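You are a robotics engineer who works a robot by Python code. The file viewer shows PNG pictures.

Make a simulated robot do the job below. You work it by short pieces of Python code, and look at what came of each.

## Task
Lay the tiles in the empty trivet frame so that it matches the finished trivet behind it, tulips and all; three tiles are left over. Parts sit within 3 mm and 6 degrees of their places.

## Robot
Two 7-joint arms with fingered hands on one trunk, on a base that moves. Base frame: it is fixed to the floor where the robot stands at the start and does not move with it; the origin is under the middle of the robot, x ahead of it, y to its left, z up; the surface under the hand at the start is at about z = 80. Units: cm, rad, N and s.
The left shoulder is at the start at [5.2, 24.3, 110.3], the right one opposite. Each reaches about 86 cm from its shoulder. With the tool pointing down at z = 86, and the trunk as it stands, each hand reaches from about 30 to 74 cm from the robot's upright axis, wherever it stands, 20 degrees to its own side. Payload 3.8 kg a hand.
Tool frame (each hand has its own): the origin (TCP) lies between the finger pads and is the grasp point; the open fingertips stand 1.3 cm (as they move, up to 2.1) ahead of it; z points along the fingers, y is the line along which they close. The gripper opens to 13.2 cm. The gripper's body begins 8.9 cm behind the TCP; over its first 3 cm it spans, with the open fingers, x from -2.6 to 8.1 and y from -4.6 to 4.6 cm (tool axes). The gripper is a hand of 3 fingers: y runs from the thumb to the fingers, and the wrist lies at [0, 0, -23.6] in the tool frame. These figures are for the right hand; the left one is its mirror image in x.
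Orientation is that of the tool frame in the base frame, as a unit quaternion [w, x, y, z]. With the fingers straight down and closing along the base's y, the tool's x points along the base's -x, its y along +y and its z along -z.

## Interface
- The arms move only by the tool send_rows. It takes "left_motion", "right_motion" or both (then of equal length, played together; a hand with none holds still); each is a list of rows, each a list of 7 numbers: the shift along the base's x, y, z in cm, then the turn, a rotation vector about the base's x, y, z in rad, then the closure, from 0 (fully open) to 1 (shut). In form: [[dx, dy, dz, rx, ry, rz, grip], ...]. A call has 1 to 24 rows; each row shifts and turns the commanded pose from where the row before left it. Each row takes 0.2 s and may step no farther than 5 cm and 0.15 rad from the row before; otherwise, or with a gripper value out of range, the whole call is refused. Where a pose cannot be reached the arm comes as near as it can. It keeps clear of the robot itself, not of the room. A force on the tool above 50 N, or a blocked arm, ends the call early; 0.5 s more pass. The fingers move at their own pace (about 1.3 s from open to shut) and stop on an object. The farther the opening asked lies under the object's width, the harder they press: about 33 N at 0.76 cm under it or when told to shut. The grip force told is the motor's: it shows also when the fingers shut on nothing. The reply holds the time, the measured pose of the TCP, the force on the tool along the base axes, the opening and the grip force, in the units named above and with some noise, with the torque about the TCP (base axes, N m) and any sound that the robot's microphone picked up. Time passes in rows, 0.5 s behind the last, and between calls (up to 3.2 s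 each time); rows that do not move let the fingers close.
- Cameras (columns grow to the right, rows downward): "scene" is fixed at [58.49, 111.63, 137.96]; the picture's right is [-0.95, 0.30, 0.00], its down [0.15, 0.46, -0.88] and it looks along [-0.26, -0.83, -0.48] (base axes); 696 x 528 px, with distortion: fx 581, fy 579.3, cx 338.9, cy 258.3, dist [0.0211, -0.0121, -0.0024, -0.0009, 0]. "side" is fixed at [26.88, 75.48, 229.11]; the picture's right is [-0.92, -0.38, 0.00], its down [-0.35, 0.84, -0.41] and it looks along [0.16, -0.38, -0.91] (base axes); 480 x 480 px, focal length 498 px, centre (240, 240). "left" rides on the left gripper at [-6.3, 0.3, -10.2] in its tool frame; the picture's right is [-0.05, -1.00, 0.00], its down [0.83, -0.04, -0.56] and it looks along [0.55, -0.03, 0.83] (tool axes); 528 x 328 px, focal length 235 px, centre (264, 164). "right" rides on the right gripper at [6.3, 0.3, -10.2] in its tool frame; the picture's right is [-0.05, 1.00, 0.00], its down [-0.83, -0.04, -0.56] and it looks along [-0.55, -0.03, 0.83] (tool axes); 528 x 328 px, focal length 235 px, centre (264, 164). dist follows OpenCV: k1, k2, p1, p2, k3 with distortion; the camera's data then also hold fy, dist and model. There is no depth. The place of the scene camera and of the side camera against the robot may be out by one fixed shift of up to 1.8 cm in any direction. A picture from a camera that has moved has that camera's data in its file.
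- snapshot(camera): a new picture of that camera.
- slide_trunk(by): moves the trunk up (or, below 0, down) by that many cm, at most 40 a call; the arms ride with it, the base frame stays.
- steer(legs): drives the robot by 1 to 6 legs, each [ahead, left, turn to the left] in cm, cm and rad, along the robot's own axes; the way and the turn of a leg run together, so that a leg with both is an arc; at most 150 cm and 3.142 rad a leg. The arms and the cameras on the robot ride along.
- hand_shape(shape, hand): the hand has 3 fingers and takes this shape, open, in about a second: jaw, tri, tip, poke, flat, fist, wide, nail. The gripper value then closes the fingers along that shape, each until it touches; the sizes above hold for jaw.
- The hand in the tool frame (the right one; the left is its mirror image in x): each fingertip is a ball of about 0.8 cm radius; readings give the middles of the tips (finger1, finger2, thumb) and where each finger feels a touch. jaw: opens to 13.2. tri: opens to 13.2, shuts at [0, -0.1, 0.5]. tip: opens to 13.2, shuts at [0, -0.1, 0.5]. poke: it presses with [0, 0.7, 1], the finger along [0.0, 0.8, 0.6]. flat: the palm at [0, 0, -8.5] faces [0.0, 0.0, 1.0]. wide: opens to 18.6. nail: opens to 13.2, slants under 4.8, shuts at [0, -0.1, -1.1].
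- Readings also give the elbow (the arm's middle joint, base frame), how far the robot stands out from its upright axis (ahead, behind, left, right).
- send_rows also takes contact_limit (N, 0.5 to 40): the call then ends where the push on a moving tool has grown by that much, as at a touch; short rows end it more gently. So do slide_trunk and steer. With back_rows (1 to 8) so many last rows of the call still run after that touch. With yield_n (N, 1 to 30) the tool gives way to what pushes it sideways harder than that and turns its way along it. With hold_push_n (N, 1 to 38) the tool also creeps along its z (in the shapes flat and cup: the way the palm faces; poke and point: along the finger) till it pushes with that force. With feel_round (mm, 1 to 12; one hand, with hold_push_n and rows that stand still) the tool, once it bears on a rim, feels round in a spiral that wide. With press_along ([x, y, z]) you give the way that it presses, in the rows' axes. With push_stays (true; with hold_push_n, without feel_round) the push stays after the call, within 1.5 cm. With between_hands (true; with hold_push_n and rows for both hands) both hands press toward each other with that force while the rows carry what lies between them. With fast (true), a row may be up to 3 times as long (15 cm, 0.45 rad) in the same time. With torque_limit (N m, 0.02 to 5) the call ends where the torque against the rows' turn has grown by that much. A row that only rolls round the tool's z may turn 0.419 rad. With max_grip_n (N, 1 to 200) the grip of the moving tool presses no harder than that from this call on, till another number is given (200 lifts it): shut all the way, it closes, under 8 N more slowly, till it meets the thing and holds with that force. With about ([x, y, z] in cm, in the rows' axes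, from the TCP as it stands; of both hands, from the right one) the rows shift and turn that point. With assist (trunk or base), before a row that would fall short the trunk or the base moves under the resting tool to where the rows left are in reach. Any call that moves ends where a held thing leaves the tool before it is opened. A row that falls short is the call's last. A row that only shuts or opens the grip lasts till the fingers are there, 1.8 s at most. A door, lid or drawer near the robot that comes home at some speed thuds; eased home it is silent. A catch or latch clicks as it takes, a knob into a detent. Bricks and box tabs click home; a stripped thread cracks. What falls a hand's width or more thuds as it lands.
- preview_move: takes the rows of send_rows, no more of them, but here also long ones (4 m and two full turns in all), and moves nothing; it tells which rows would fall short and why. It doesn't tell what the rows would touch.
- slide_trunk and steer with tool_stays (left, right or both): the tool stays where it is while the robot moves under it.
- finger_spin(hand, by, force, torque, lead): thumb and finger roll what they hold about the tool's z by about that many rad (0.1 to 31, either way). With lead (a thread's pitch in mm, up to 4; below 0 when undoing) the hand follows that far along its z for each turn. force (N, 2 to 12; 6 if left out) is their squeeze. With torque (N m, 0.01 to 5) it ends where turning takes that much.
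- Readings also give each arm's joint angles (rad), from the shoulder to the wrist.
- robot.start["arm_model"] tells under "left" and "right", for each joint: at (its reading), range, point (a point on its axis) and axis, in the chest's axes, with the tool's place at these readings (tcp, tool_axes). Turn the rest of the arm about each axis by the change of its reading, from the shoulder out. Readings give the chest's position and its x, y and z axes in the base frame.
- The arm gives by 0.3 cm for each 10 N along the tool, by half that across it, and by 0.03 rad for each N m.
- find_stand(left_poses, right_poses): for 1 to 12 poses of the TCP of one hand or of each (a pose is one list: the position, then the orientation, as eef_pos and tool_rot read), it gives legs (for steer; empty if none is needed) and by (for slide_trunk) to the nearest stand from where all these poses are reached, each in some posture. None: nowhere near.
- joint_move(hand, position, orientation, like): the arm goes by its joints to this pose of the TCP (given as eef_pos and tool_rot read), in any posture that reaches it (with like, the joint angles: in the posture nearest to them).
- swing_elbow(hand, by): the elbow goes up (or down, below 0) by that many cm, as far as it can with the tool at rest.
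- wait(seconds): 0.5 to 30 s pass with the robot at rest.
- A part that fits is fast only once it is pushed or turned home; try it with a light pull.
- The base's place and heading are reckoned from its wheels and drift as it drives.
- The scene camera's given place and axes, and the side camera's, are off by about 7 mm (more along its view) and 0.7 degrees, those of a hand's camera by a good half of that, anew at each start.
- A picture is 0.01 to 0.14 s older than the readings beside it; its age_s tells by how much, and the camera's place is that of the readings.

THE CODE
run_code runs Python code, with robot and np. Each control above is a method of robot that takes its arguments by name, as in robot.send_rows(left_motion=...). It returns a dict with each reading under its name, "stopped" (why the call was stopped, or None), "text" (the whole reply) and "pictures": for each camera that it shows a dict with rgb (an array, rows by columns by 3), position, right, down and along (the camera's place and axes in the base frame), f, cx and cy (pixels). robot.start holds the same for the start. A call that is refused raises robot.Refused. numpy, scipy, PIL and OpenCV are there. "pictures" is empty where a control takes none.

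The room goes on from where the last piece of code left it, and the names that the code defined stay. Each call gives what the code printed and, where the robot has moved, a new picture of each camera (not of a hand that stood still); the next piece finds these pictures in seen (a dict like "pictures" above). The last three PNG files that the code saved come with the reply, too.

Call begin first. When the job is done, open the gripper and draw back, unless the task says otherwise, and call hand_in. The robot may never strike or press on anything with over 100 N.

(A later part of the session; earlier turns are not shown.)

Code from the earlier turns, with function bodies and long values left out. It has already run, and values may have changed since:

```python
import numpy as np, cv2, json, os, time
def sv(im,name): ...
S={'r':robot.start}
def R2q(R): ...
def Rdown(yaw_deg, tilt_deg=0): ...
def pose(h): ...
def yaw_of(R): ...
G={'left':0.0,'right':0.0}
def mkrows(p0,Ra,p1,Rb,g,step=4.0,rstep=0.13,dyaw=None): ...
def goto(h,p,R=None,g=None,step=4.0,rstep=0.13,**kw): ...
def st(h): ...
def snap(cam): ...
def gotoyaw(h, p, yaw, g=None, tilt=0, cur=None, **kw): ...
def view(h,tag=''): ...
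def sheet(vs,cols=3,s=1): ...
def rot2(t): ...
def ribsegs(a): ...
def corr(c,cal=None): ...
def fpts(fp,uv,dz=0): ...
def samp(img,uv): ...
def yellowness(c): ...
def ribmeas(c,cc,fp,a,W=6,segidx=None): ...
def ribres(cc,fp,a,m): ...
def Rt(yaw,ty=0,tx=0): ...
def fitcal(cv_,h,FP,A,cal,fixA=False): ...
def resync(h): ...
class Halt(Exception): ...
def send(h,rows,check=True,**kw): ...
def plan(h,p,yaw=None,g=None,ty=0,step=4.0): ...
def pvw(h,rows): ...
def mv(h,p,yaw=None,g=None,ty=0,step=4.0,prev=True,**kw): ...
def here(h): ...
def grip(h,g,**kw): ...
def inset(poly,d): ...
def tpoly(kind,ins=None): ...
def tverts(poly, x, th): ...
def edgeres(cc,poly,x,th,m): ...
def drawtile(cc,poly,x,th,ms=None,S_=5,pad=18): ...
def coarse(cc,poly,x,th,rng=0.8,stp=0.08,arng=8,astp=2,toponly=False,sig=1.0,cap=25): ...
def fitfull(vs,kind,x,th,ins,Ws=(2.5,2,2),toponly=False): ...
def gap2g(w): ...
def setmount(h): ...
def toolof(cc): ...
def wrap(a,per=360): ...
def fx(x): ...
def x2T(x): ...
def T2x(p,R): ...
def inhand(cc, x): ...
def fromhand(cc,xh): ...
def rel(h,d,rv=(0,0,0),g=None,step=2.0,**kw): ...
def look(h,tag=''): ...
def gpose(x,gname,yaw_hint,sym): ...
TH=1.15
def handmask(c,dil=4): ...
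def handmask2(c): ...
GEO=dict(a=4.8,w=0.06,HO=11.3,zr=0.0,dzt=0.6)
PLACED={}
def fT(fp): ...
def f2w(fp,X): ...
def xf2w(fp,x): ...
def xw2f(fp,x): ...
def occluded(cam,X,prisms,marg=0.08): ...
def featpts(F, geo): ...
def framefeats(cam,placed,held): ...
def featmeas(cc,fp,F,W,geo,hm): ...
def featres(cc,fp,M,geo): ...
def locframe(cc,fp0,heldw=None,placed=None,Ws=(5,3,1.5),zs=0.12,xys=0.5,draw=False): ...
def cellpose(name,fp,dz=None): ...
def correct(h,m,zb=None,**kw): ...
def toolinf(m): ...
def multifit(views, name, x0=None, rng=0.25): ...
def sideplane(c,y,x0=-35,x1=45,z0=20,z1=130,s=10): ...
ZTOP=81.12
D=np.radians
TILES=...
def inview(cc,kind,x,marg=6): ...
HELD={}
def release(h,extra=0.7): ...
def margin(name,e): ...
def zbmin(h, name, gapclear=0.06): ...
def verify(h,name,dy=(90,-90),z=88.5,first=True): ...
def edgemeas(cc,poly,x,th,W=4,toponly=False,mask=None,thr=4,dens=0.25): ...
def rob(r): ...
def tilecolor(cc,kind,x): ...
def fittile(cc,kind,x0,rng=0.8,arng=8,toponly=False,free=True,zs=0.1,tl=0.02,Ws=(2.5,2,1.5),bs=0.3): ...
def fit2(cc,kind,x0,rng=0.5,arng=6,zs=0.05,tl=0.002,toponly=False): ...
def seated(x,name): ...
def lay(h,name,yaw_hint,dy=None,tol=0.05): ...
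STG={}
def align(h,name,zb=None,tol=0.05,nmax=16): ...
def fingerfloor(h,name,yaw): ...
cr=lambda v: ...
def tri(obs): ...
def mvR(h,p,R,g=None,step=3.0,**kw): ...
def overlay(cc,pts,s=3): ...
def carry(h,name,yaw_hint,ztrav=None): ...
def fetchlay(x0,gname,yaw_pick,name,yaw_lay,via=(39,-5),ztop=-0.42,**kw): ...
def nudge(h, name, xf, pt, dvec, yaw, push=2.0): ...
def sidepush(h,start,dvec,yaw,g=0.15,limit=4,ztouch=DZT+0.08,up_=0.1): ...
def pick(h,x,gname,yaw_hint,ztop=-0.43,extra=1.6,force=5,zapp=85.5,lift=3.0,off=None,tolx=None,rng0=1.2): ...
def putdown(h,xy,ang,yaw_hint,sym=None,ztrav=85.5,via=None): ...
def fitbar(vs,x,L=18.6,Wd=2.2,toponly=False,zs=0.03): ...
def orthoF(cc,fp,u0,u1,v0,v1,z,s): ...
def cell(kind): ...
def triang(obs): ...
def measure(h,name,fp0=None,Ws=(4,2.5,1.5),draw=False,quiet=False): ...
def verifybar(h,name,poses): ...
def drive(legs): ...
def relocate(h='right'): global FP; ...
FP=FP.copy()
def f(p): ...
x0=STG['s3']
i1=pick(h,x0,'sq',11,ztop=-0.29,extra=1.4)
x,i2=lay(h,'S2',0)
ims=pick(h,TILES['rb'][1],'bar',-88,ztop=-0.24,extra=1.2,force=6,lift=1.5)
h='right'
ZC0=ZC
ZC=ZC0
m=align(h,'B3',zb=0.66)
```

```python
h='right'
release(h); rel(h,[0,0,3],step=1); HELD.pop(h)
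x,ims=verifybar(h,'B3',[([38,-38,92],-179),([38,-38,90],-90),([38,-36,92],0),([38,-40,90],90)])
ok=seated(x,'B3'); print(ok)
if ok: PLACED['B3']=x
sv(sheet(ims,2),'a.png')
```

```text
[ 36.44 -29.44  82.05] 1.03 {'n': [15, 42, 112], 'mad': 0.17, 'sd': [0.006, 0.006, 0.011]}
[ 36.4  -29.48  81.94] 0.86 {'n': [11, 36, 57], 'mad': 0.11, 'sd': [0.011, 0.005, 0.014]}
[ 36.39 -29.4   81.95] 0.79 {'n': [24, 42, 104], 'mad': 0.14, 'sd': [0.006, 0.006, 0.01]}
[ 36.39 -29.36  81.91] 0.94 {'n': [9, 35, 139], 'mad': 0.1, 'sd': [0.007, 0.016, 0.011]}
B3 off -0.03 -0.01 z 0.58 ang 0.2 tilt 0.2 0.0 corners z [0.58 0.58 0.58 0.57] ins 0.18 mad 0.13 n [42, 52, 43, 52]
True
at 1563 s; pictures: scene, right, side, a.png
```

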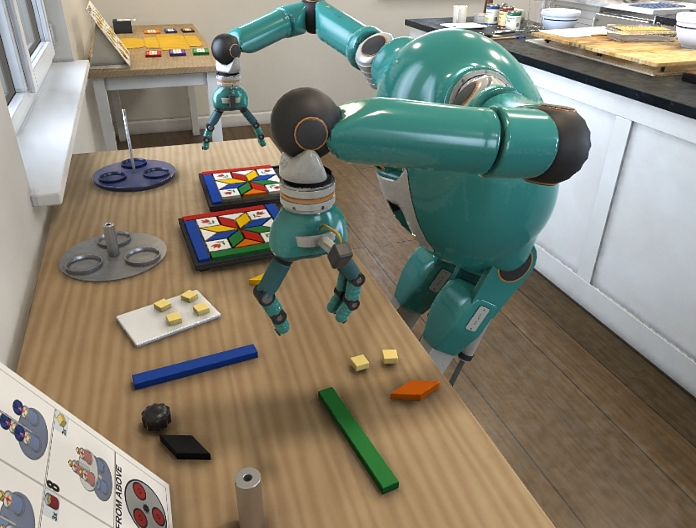

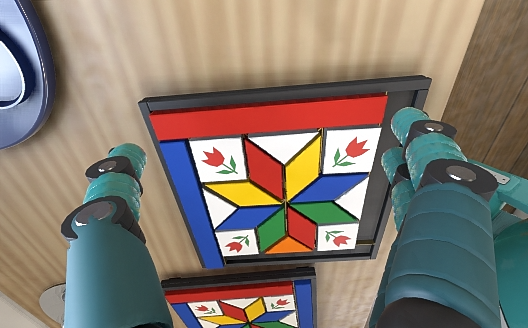

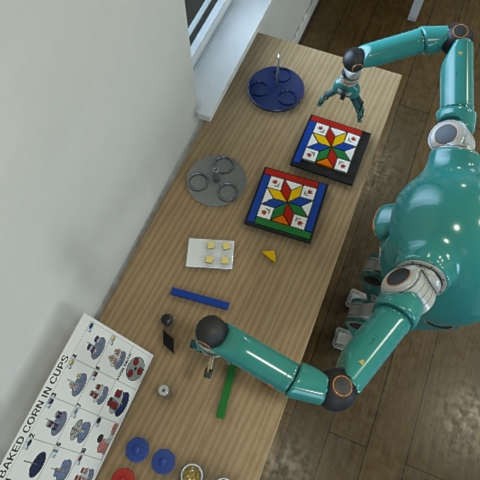

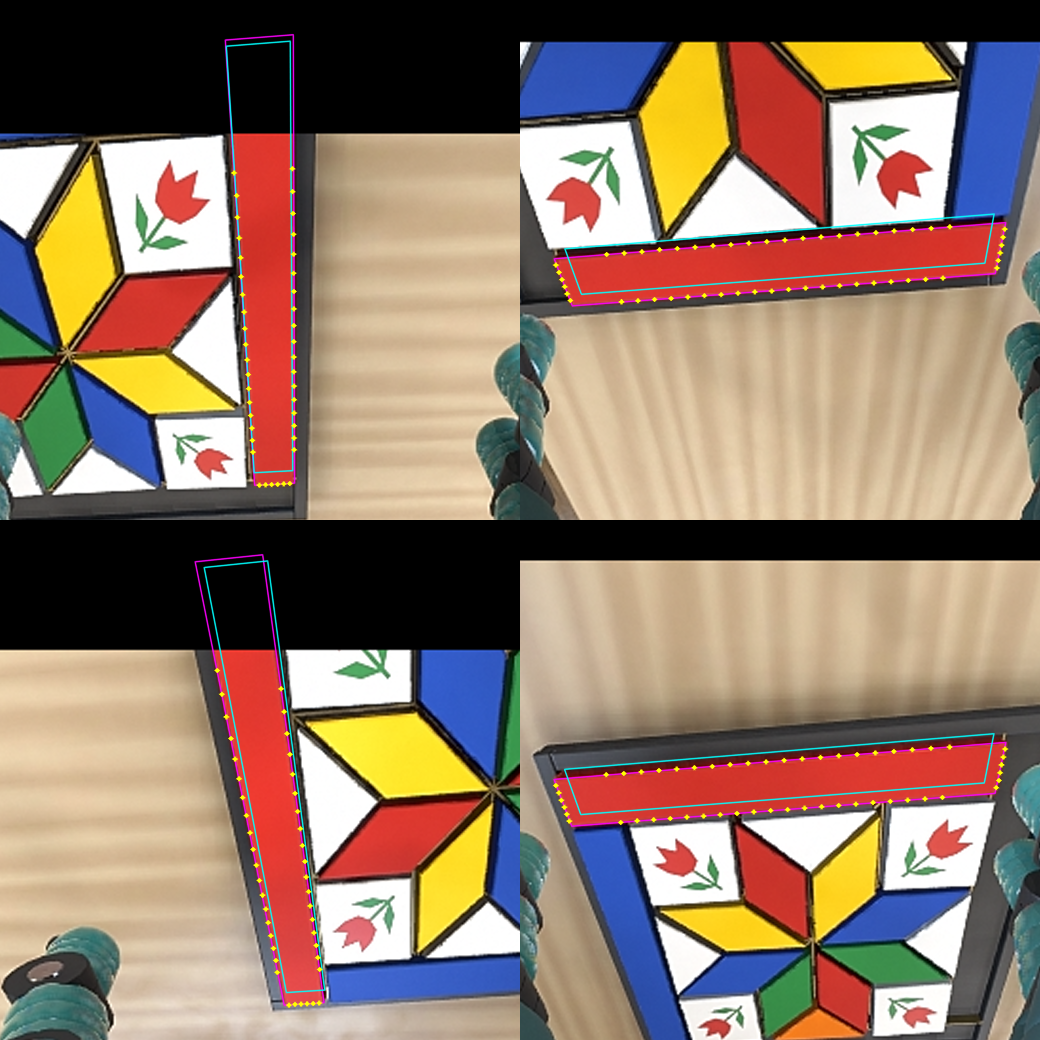

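```python
h='right'; mv(h,[38,-35,93],10)
for yaw in (91,-89): print(yaw,pvw(h,plan(h,[26.9,-31.1,84],yaw,None,0,4)[0])[:300])
h='left'
mv(h,[55,39,90],7,g=gap2g(3.6))
ims=pick(h,[55.9,38.55,ZTOP,D(7.1)],'bar',7,ztop=-0.20,extra=1.3,force=6,lift=1.2)
x,im=putdown(h,(34,22.5),0,0,ztrav=82.6,via=(39,34)); STG['bb2']=x; ims.append(im)
mv(h,[38,35,90],40); mv(h,[38,55,92],98)
sv(sheet(ims,3),'a.png')
```

```text
91 every row is in reach
right fingertips at the last pose, as now bent (base frame): [[19.6, -32.4, 83.4], [19.5, -30.0, 83.4], [34.4, -31.0, 83.5]]
-89 every row is in reach
right fingertips at the last pose, as now bent (base frame): [[34.3, -29.8, 83.5], [34.3, -32.2, 83.5], [19.4, -31.3, 83.6]]
before [0.10 -0.04 -0.26 | 0.0 deg | tilt -0.2 0.3] {'n': 42, 'rms': 0.2, 'b': 0.24, 'sc': 0.0, 'edges': [0, 1, 2]} it 6
held [0.23 -0.04 -0.25 | -0.2 deg | tilt -0.2 -0.3] {'n': 36, 'rms': 0.1, 'b': 0.17, 'sc': 0.0, 'edges': [0, 1, 2]} gap 1.95 6.2 [[-1.18, 1.67, 0.5], [1.2, 1.67, 0.5], [0.01, -1.75, 0.43]]
put [34.05 22.30 81.12 | 0.5 deg | tilt -0.0 0.0] {'n': 42, 'rms': 0.15, 'b': 0.09, 'sc': 0.0, 'edges': [0, 1, 2]}
at 1597 s; pictures: scene, right, left, side, a.png
```

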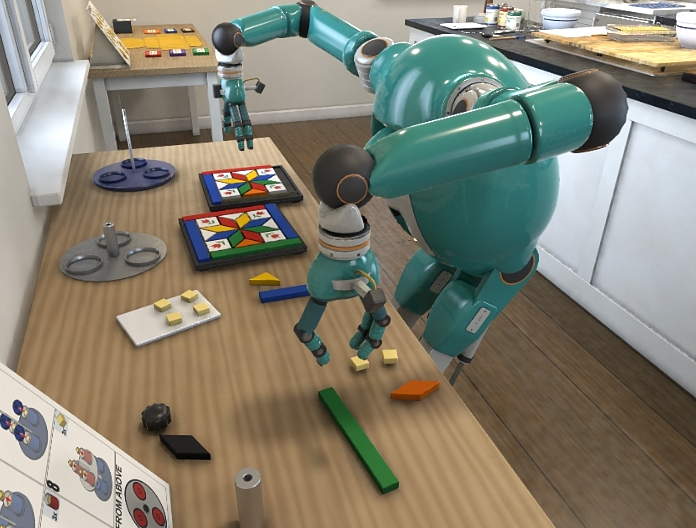

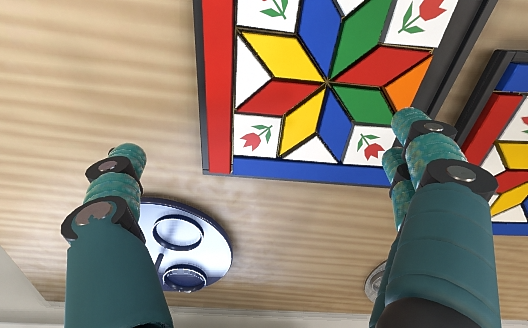

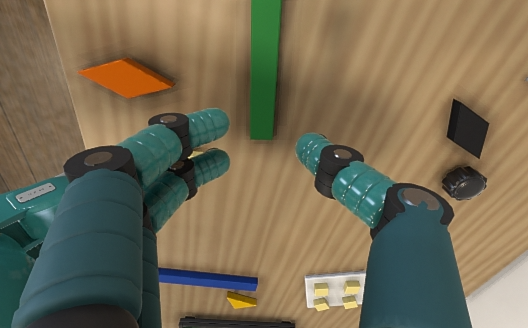

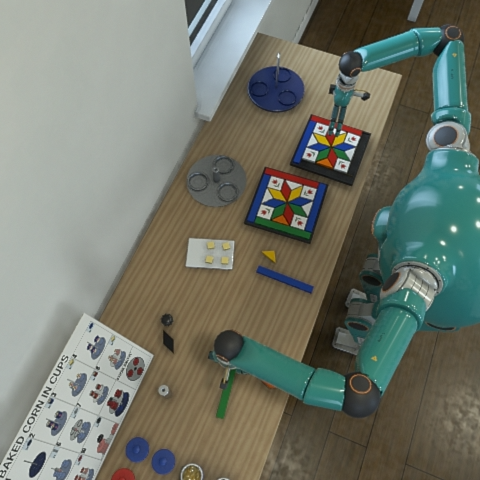

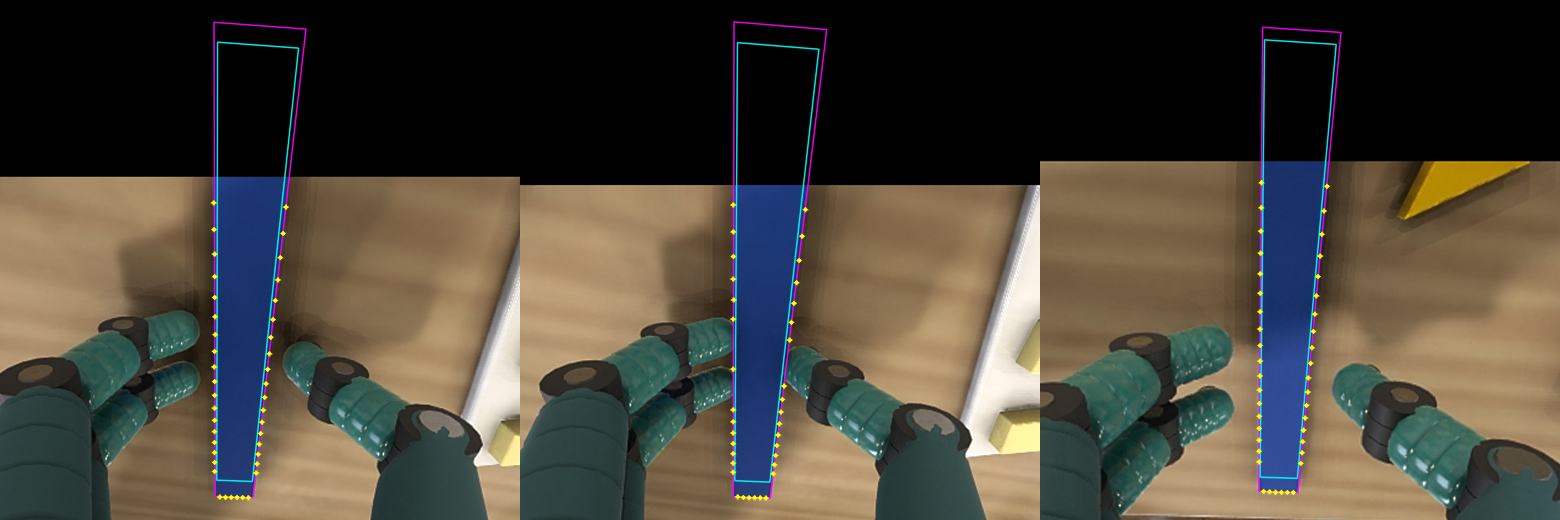

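```python
h='left'; mv(h,[42,58,97],98)
h='right'
mv(h,[39,-5,91],0,g=gap2g(3.6)); mv(h,[35,22.5,89],0)
ims=pick(h,STG['bb2'],'bar',0,ztop=-0.22,extra=1.2,force=6,lift=1.5)
if HELD[h]['xh'][2]<-0.31: raise Halt('grip too shallow')
mv(h,np.r_[here(h)[:2],85.0],step=1)
ZC0=ZC; ZC=85.0
mv(h,[37,-5,85.0],25,step=2); mv(h,[33,-26,85.0],75,step=2)
carry(h,'B2',91); ZC=ZC0
m=align(h,'B2',zb=0.8)
st(h)
sv(cv2.resize(m['cc']['rgb'],None,fx=3,fy=3,interpolation=cv2.INTER_CUBIC),'a.png')
```

```text
before [0.14 -0.14 -0.27 | -0.1 deg | tilt -0.1 0.3] {'n': 44, 'rms': 0.19, 'b': 0.13, 'sc': 0.0, 'edges': [0, 2, 3]} it 1
held [0.20 -0.05 -0.27 | -0.3 deg | tilt -0.1 -0.5] {'n': 37, 'rms': 0.13, 'b': 0.04, 'sc': 0.0, 'edges': [0, 2, 3]} gap 1.85 6.5 [[1.29, 1.66, 0.43], [-1.18, 1.69, 0.5], [0.03, -1.91, 0.41]]
release height 0.8
B2 err -0.127 -0.034 zb 1.58 ang 0.96 mg 0.282 | [0.16 -0.10 -0.27 | 0.5 deg | tilt -0.1 0.3] 31 0.44 | [ 36.63 -29.58  81.91] 0.95 [20, 16, 80] 0.21 0.01
B2 err 0.174 -0.039 zb 0.83 ang -0.78 mg 0.301 | [0.45 -0.14 -0.27 | -0.2 deg | tilt -0.1 -0.4] 36 0.53 | [ 36.51 -29.39  81.98] 0.89 [19, 19, 82] 0.17 0.009
B2 err -0.152 0.035 zb 0.83 ang -0.02 mg 0.156 | [0.43 -0.11 -0.27 | 0.1 deg | tilt -0.2 -0.3] 37 0.35 | [ 36.5  -29.56  82.15] 0.9 [20, 20, 73] 0.19 0.009
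B2 err -0.034 -0.019 zb 0.78 ang -0.19 mg 0.066 | [0.84 -0.12 -0.28 | -0.1 deg | tilt -0.1 0.8] 39 0.33 | [ 36.47 -29.47  81.98] 0.93 [15, 20, 74] 0.19 0.009
B2 err -0.043 -0.044 zb 0.83 ang -0.59 mg 0.139 | [0.15 -0.14 -0.27 | -0.5 deg | tilt 0.0 0.5] 37 0.33 | [ 36.47 -29.47  81.98] 0.95 [16, 20, 74] 0.17 0.009
B2 err -0.037 -0.038 zb 0.77 ang 0.16 mg 0.062 | [0.65 -0.13 -0.28 | -0.3 deg | tilt -0.2 -0.2] 38 0.31 | [ 36.49 -29.48  81.9 ] 0.9 [17, 20, 73] 0.19 0.009
   touching 1.84
B2 err -0.050 0.086 zb 0.89 ang 0.11 mg 0.088 | [0.29 -0.10 -0.27 | -0.3 deg | tilt -0.2 -0.5] 37 0.18 | [ 36.59 -29.54  81.93] 1.0 [15, 17, 74] 0.18 0.009
B2 err 0.060 0.013 zb 0.82 ang -0.50 mg 0.141 | [0.19 -0.11 -0.27 | -0.5 deg | tilt 0.0 -0.1] 37 0.52 | [ 36.43 -29.47  82.  ] 0.97 [18, 20, 74] 0.18 0.009
B2 err -0.021 -0.182 zb 0.83 ang -0.02 mg 0.183 | [0.24 -0.12 -0.27 | -0.5 deg | tilt 0.0 0.2] 37 0.26 | [ 36.56 -29.39  81.98] 0.86 [18, 19, 74] 0.19 0.009
B2 err 0.028 0.018 zb 0.77 ang 0.22 mg 0.064 | [0.40 -0.09 -0.27 | -0.2 deg | tilt -0.0 -0.9] 37 0.26 | [ 36.5  -29.44  82.  ] 0.94 [15, 20, 74] 0.18 0.009
right pos [ 26.94 -31.26  84.19] yaw 91.5 z [-0.     0.003 -1.   ] gap 1.93 gf 6.1 F [0.8, -0.2, -0.2] q [0.716, 1.803, -0.504, 2.496, 1.541, -1.278, -2.115] elb [10.01, -54.64, 116.44] base [-3.76, 0.9, 0.006]
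at 1632 s; pictures: scene, right, left, side, a.png
```

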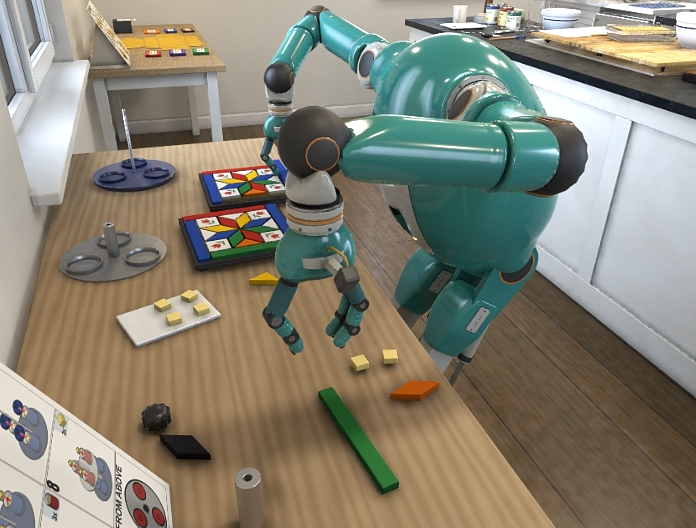

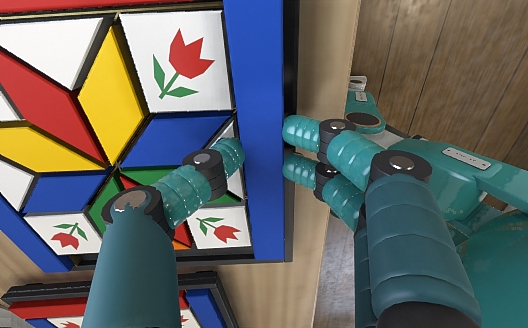

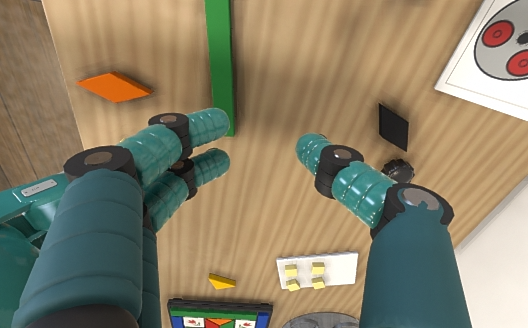

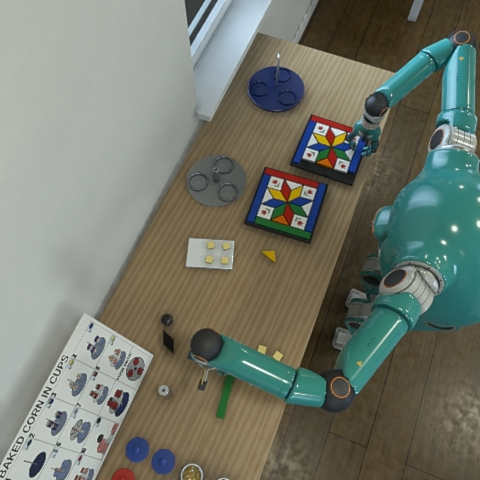

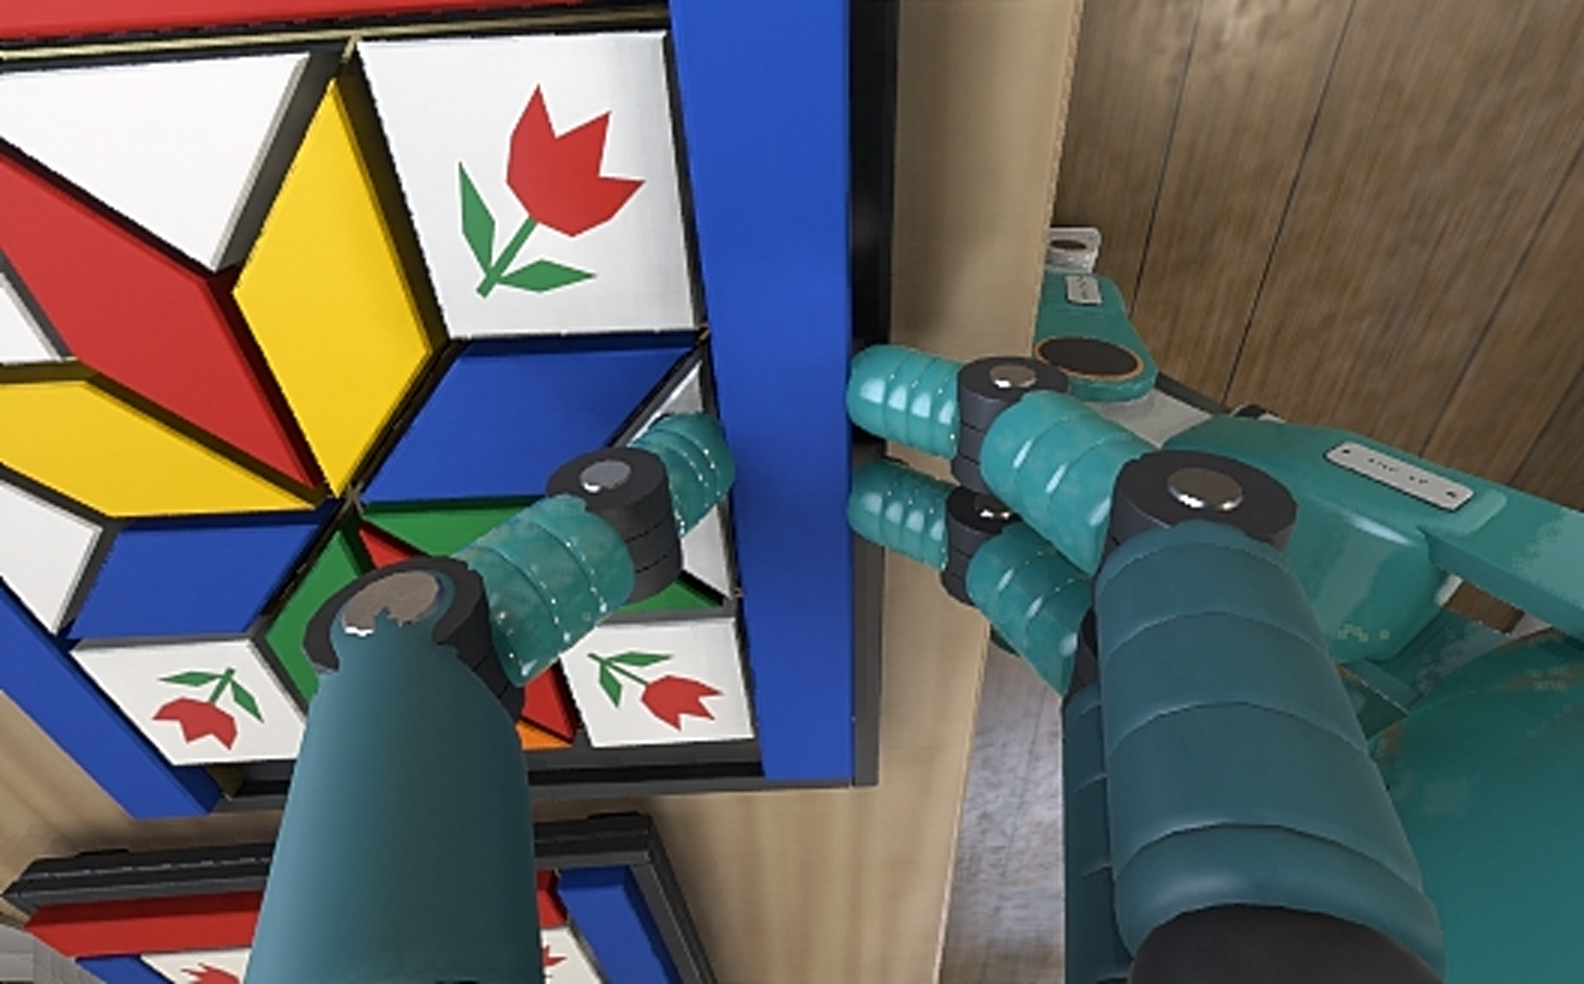

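```python
h='right'
release(h); rel(h,[0,0,3],step=1); HELD.pop(h)
mv(h,[31,-31,89],91)
x,ims=verifybar(h,'B2',[([31,-32,92],91),([29,-31,91],0),([31,-29,92],-90),([33,-31,90],-179)])
ok=seated(x,'B2'); print(ok)
if ok: PLACED['B2']=x
sv(sheet(ims,2),'a.png')
```

```text
[ 36.52 -29.52  81.95] 0.93 {'n': [15, 51, 136], 'mad': 0.13, 'sd': [0.005, 0.006, 0.009]}
[ 36.6  -29.58  82.02] 0.95 {'n': [5, 31, 145], 'mad': 0.14, 'sd': [0.013, 0.007, 0.009]}
[ 36.45 -29.42  82.09] 0.96 {'n': [12, 43, 130], 'mad': 0.14, 'sd': [0.005, 0.008, 0.01]}
[ 36.39 -29.36  81.95] 1.15 {'n': [19, 42, 110], 'mad': 0.23, 'sd': [0.006, 0.006, 0.009]}
B2 off 0.09 -0.09 z 0.93 ang 0.5 tilt -2.3 1.0 corners z [1.29 0.54 0.58 1.32] ins 0.18 mad 0.18 n [45, 52, 46, 52]
False
at 1648 s; pictures: scene, right, side, a.png
```

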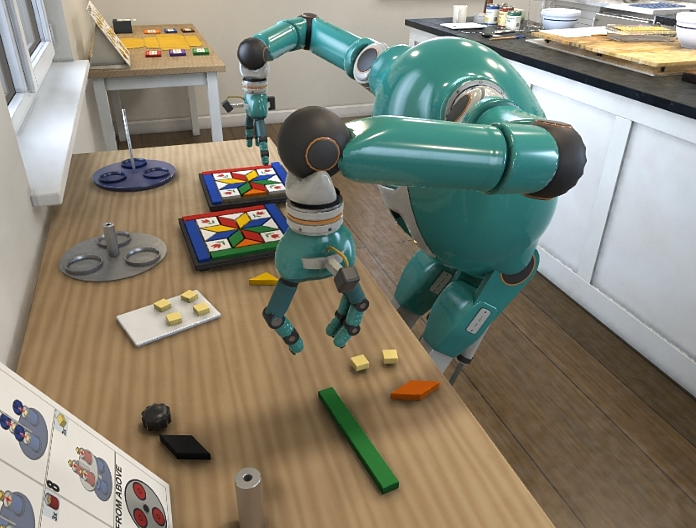

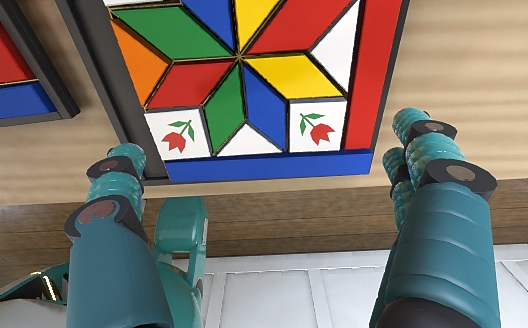

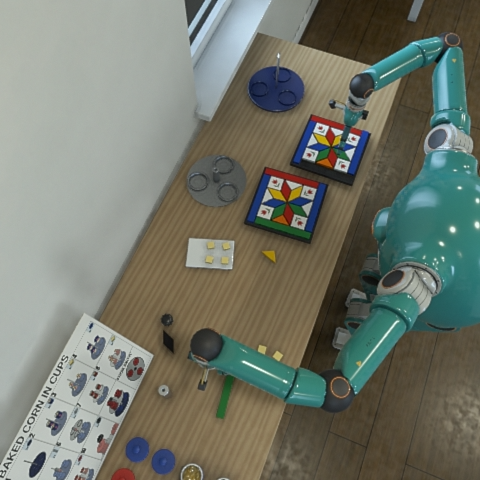

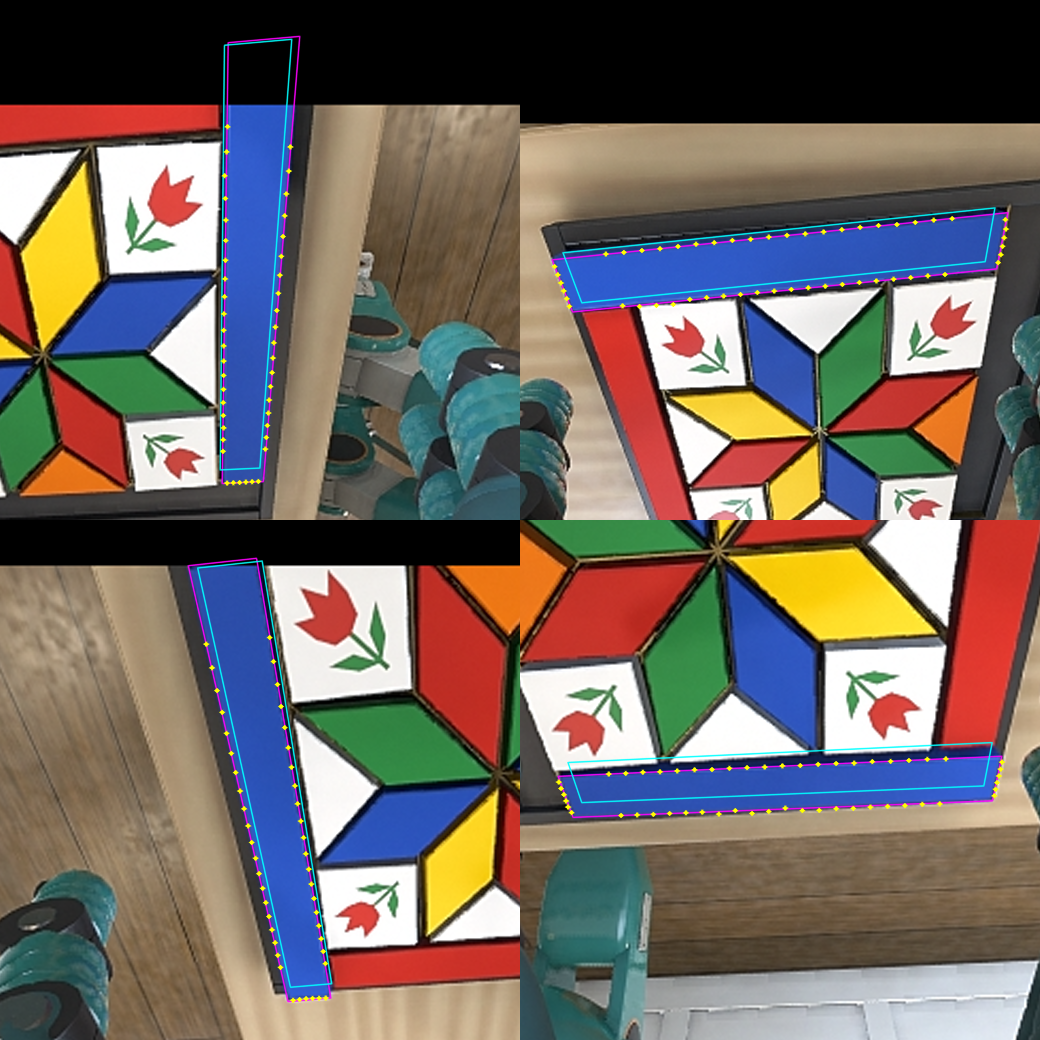

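```python
h='right'
xB=x.copy(); top,bot=tverts(tpoly('bar'),xB,TH); print(np.round(top,2),np.round(bot,2),GEO)
yaw=-125
mv(h,[33,-40,89],yaw,g=0.15); grip(h,0.15)
th=np.array([0,S['r'][h+'_fingertips'][2][1],0.41]); R=Rt(yaw); print(S['r'][h+'_fingertips'])
tgt=np.array([-9.35,-11.95,1.15])
p=f2w(FP,tgt)-R.apply(th); print(p)
mv(h,p+[0,0,3],yaw); mv(h,p+[0,0,1.0],yaw,step=1)
def thumbf():
    cc=look(h); fp,info=locframe(cc,FP,[('bar',xf2w(FP,xB))]); pt,Rr=toolof(cc); P,RF=fT(fp)
    return RF.inv().apply(pt+Rr.apply(th)-P),cc,info
t,cc,info=thumbf(); print(np.round(t,2),info); st(h)
sv(cv2.resize(cc['rgb'],None,fx=3,fy=3,interpolation=cv2.INTER_CUBIC),'a.png')
```

```text
[[ -8.22 -10.71   1.29]
 [ -8.4    7.94   0.54]
 [-10.64   7.92   0.58]
 [-10.46 -10.73   1.32]] [[ -8.24 -10.76   0.14]
 [ -8.42   7.89  -0.61]
 [-10.66   7.87  -0.57]
 [-10.48 -10.78   0.18]] {'a': np.float64(4.813158002514212), 'w': np.float64(0.07035180388158581), 'HO': np.float64(11.509354886106221), 'zr': np.float64(-0.09447960359430368), 'dzt': 0.6}
[[1.21, 6.48, 0.52], [-1.25, 6.43, 0.62], [-0.03, -6.52, 0.45]]
[ 32.58146766 -45.4681789   83.52769663]
[ -9.49 -12.1    2.16] {'n': [2, 11, 5], 'mad': 0.06, 'sd': [0.51, 0.011, 0.052]}
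right pos [ 32.58 -45.54  84.42] yaw -125.0 z [-0.     0.004 -1.   ] gap 11.22 gf 0.1 F [-0.1, -0.1, -0.5] q [0.756, 2.019, -0.773, 2.063, 1.794, -1.04, 1.018] elb [7.43, -53.24, 122.7] base [-3.76, 0.9, 0.006]
at 1652 s; pictures: scene, right, side, a.png
```

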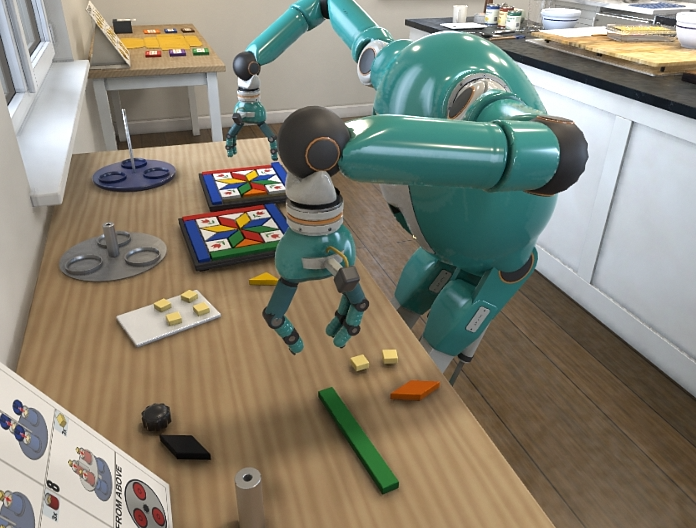

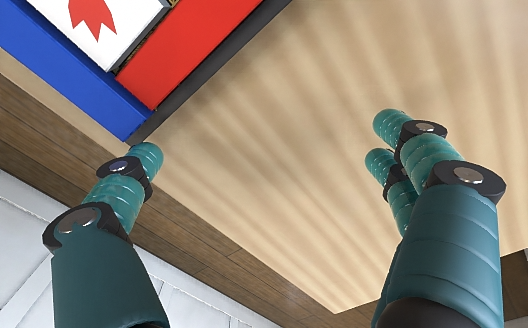

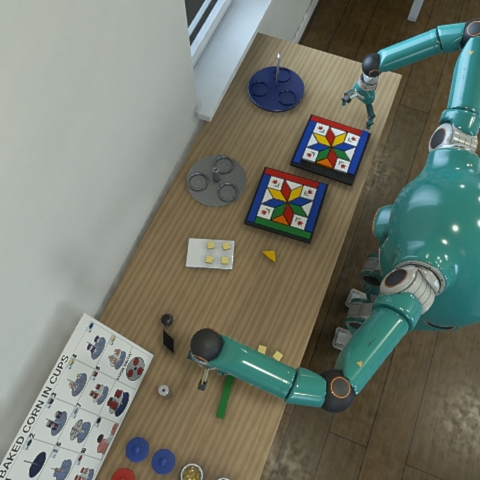

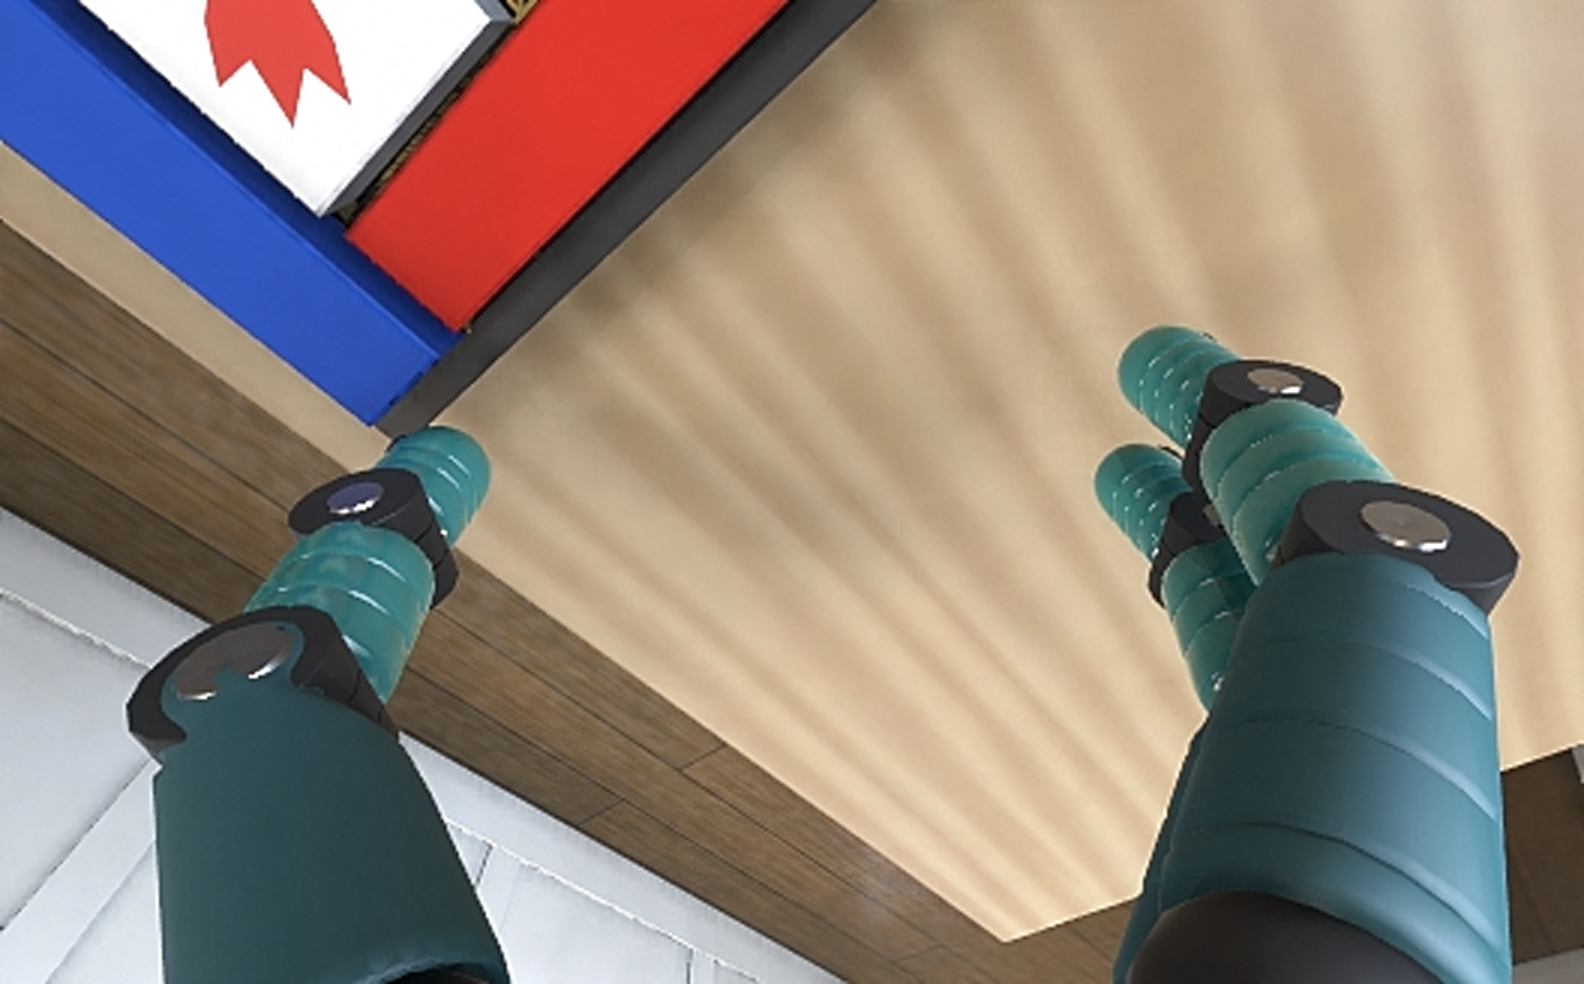

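```python
h='right'
def fr(d): return list(map(float,[*(rot2(FP[3])@np.array(d[:2])),d[2],0,0,0,G[h]]))
r=send(h,[fr([0.04,0,-0.22])]*5,check=False,contact_limit=2); print(r['stopped'],r['right_ft_force'])
t,c0,info=thumbf(); print(np.round(t,2))
r=send(h,[fr([0,0.1,0])]*3+[fr([-0.05,0.06,0])]*10,check=False,contact_limit=2.2); print(r['stopped'],r['right_ft_force'])
t,c1,info=thumbf(); print(np.round(t,2),S['r'].get('right_mean force'))
send(h,[fr([-0.04,-0.12,0])]*6)
t,c2,info=thumbf(); print(np.round(t,2))
rel(h,[0,0,4],step=1.5)
sv(sheet([cv2.resize(c_['rgb'][20:240,20:280],None,fx=2,fy=2,interpolation=cv2.INTER_CUBIC) for c_ in (c0,c1,c2)],3),'a.png')
x,ims=verifybar(h,'B2',[([33,-31,90],-179),([31,-29,92],-90),([29,-31,91],0)])
ok=seated(x,'B2'); print(ok)
if ok: PLACED['B2']=x
sv(sheet(ims,3),'b.png')
```

```text
None [-0.1, 0.8, -0.1]
[ -9.04 -12.12   0.95]
stopped in row 12 (right hand): the force on the tool changed by as much as was asked; the commanded pose now lies on the row's line, as far along as the tool got [0.3, -0.5, 0.4]
[ -9.52 -11.43   0.88] [-0.1, -2.21, 0.95]
[ -9.49 -12.09   1.02]
[ 36.5  -29.32  82.03] 1.0 {'n': [14, 42, 106], 'mad': 0.21, 'sd': [0.006, 0.007, 0.009]}
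[ 36.39 -29.42  82.02] 0.95 {'n': [14, 42, 129], 'mad': 0.11, 'sd': [0.005, 0.008, 0.01]}
[ 36.49 -29.56  81.92] 0.97 {'n': [6, 30, 145], 'mad': 0.15, 'sd': [0.013, 0.007, 0.01]}
B2 off -0.01 0.08 z 0.60 ang -0.3 tilt -0.1 0.5 corners z [0.61 0.58 0.59 0.63] ins 0.18 mad 0.12 n [52, 46, 52]
True
at 1670 s; pictures: scene, right, side, a.png, b.png
```

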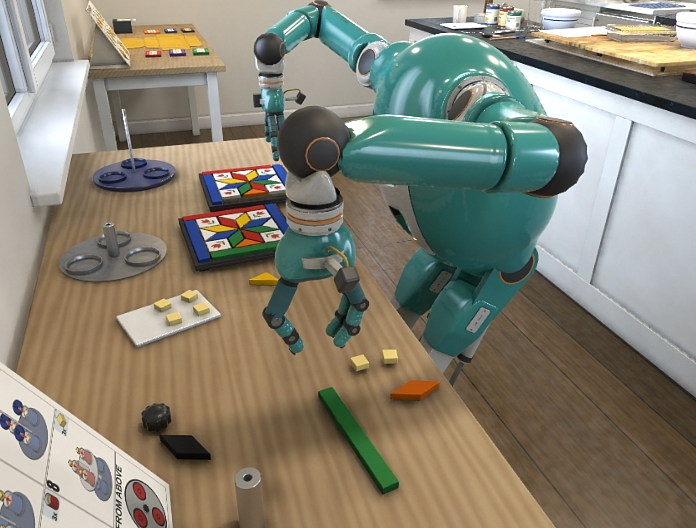

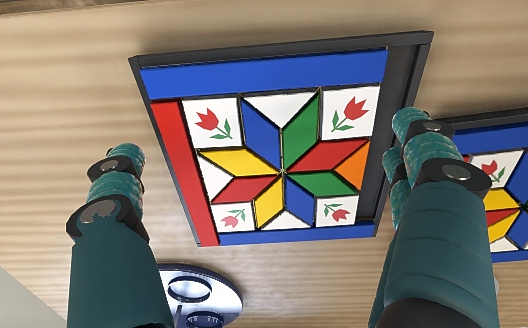

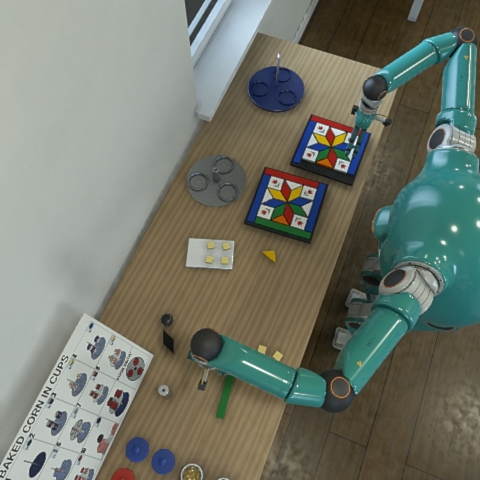

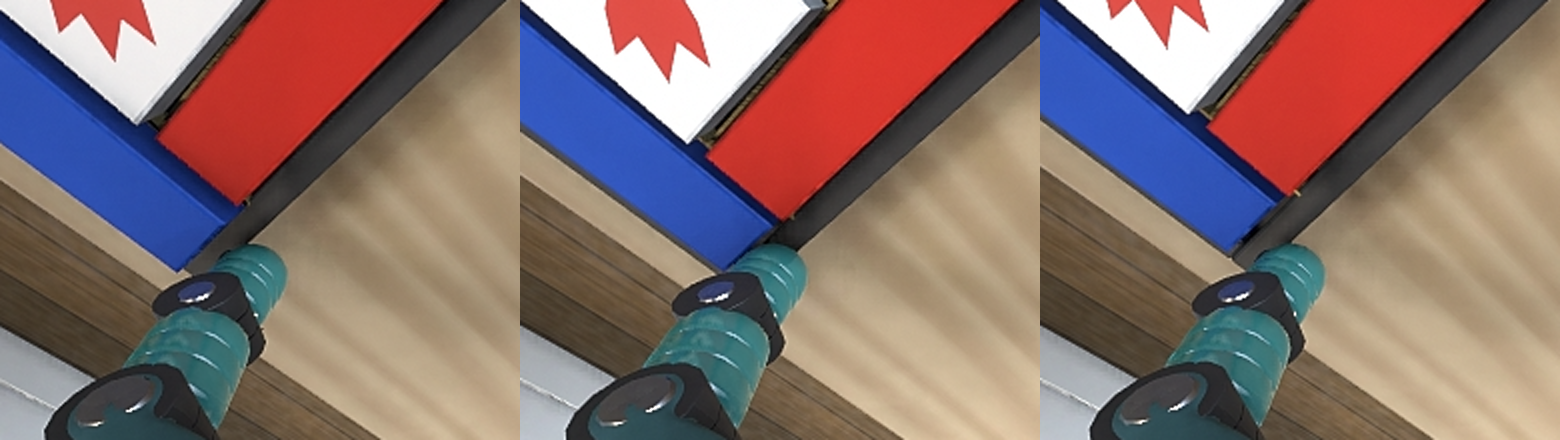

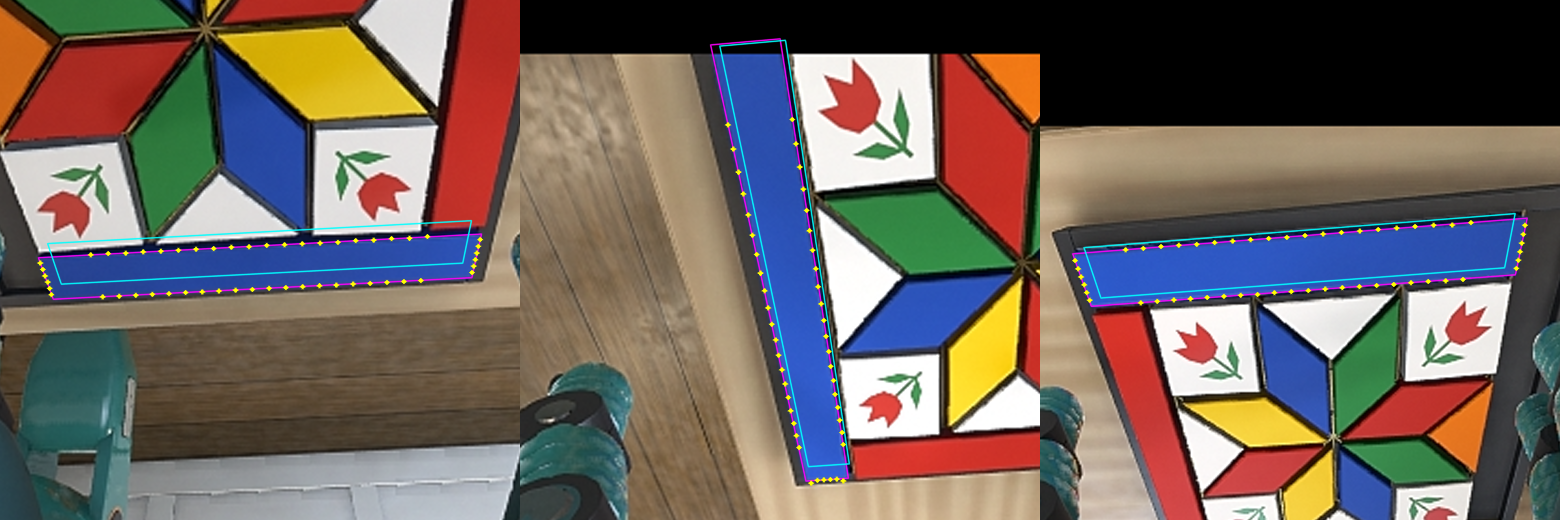

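```python
h='right'; mv(h,[38,-30,94],0)
h='left'
mv(h,[38,59,89],98,g=gap2g(3.6))
ims=pick(h,[37.71,59.3,ZTOP,D(98.5)],'bar',98,ztop=-0.20,extra=1.3,force=6,lift=1.4)
mv(h,[42,48,82.9],95,step=2); mv(h,[40.5,34.5,82.9],85,step=2); mv(h,[39.5,33.5,82.9],5,step=2)
x,im=putdown(h,(34,22.5),0,0,ztrav=82.9); STG['gb']=x; ims.append(im)
mv(h,[38,35,91],40); mv(h,[42,56,98],98)
sv(sheet(ims,3),'a.png')
```

```text
before [0.02 -0.07 -0.26 | -0.1 deg | tilt -0.1 0.1] {'n': 42, 'rms': 0.3, 'b': 0.02, 'sc': 0.0, 'edges': [0, 1, 2]} it 4
held [0.18 0.05 -0.26 | 0.1 deg | tilt -0.3 -0.6] {'n': 38, 'rms': 0.23, 'b': 0.16, 'sc': 0.0, 'edges': [0, 1, 2]} gap 2.08 5.8 [[-1.23, 1.85, 0.54], [1.15, 1.77, 0.51], [-0.01, -1.77, 0.45]]
put [34.13 22.40 81.12 | 0.5 deg | tilt 0.0 0.0] {'n': 42, 'rms': 0.25, 'b': 0.13, 'sc': 0.0, 'edges': [0, 1, 2]}
at 1702 s; pictures: scene, right, left, side, a.png
```

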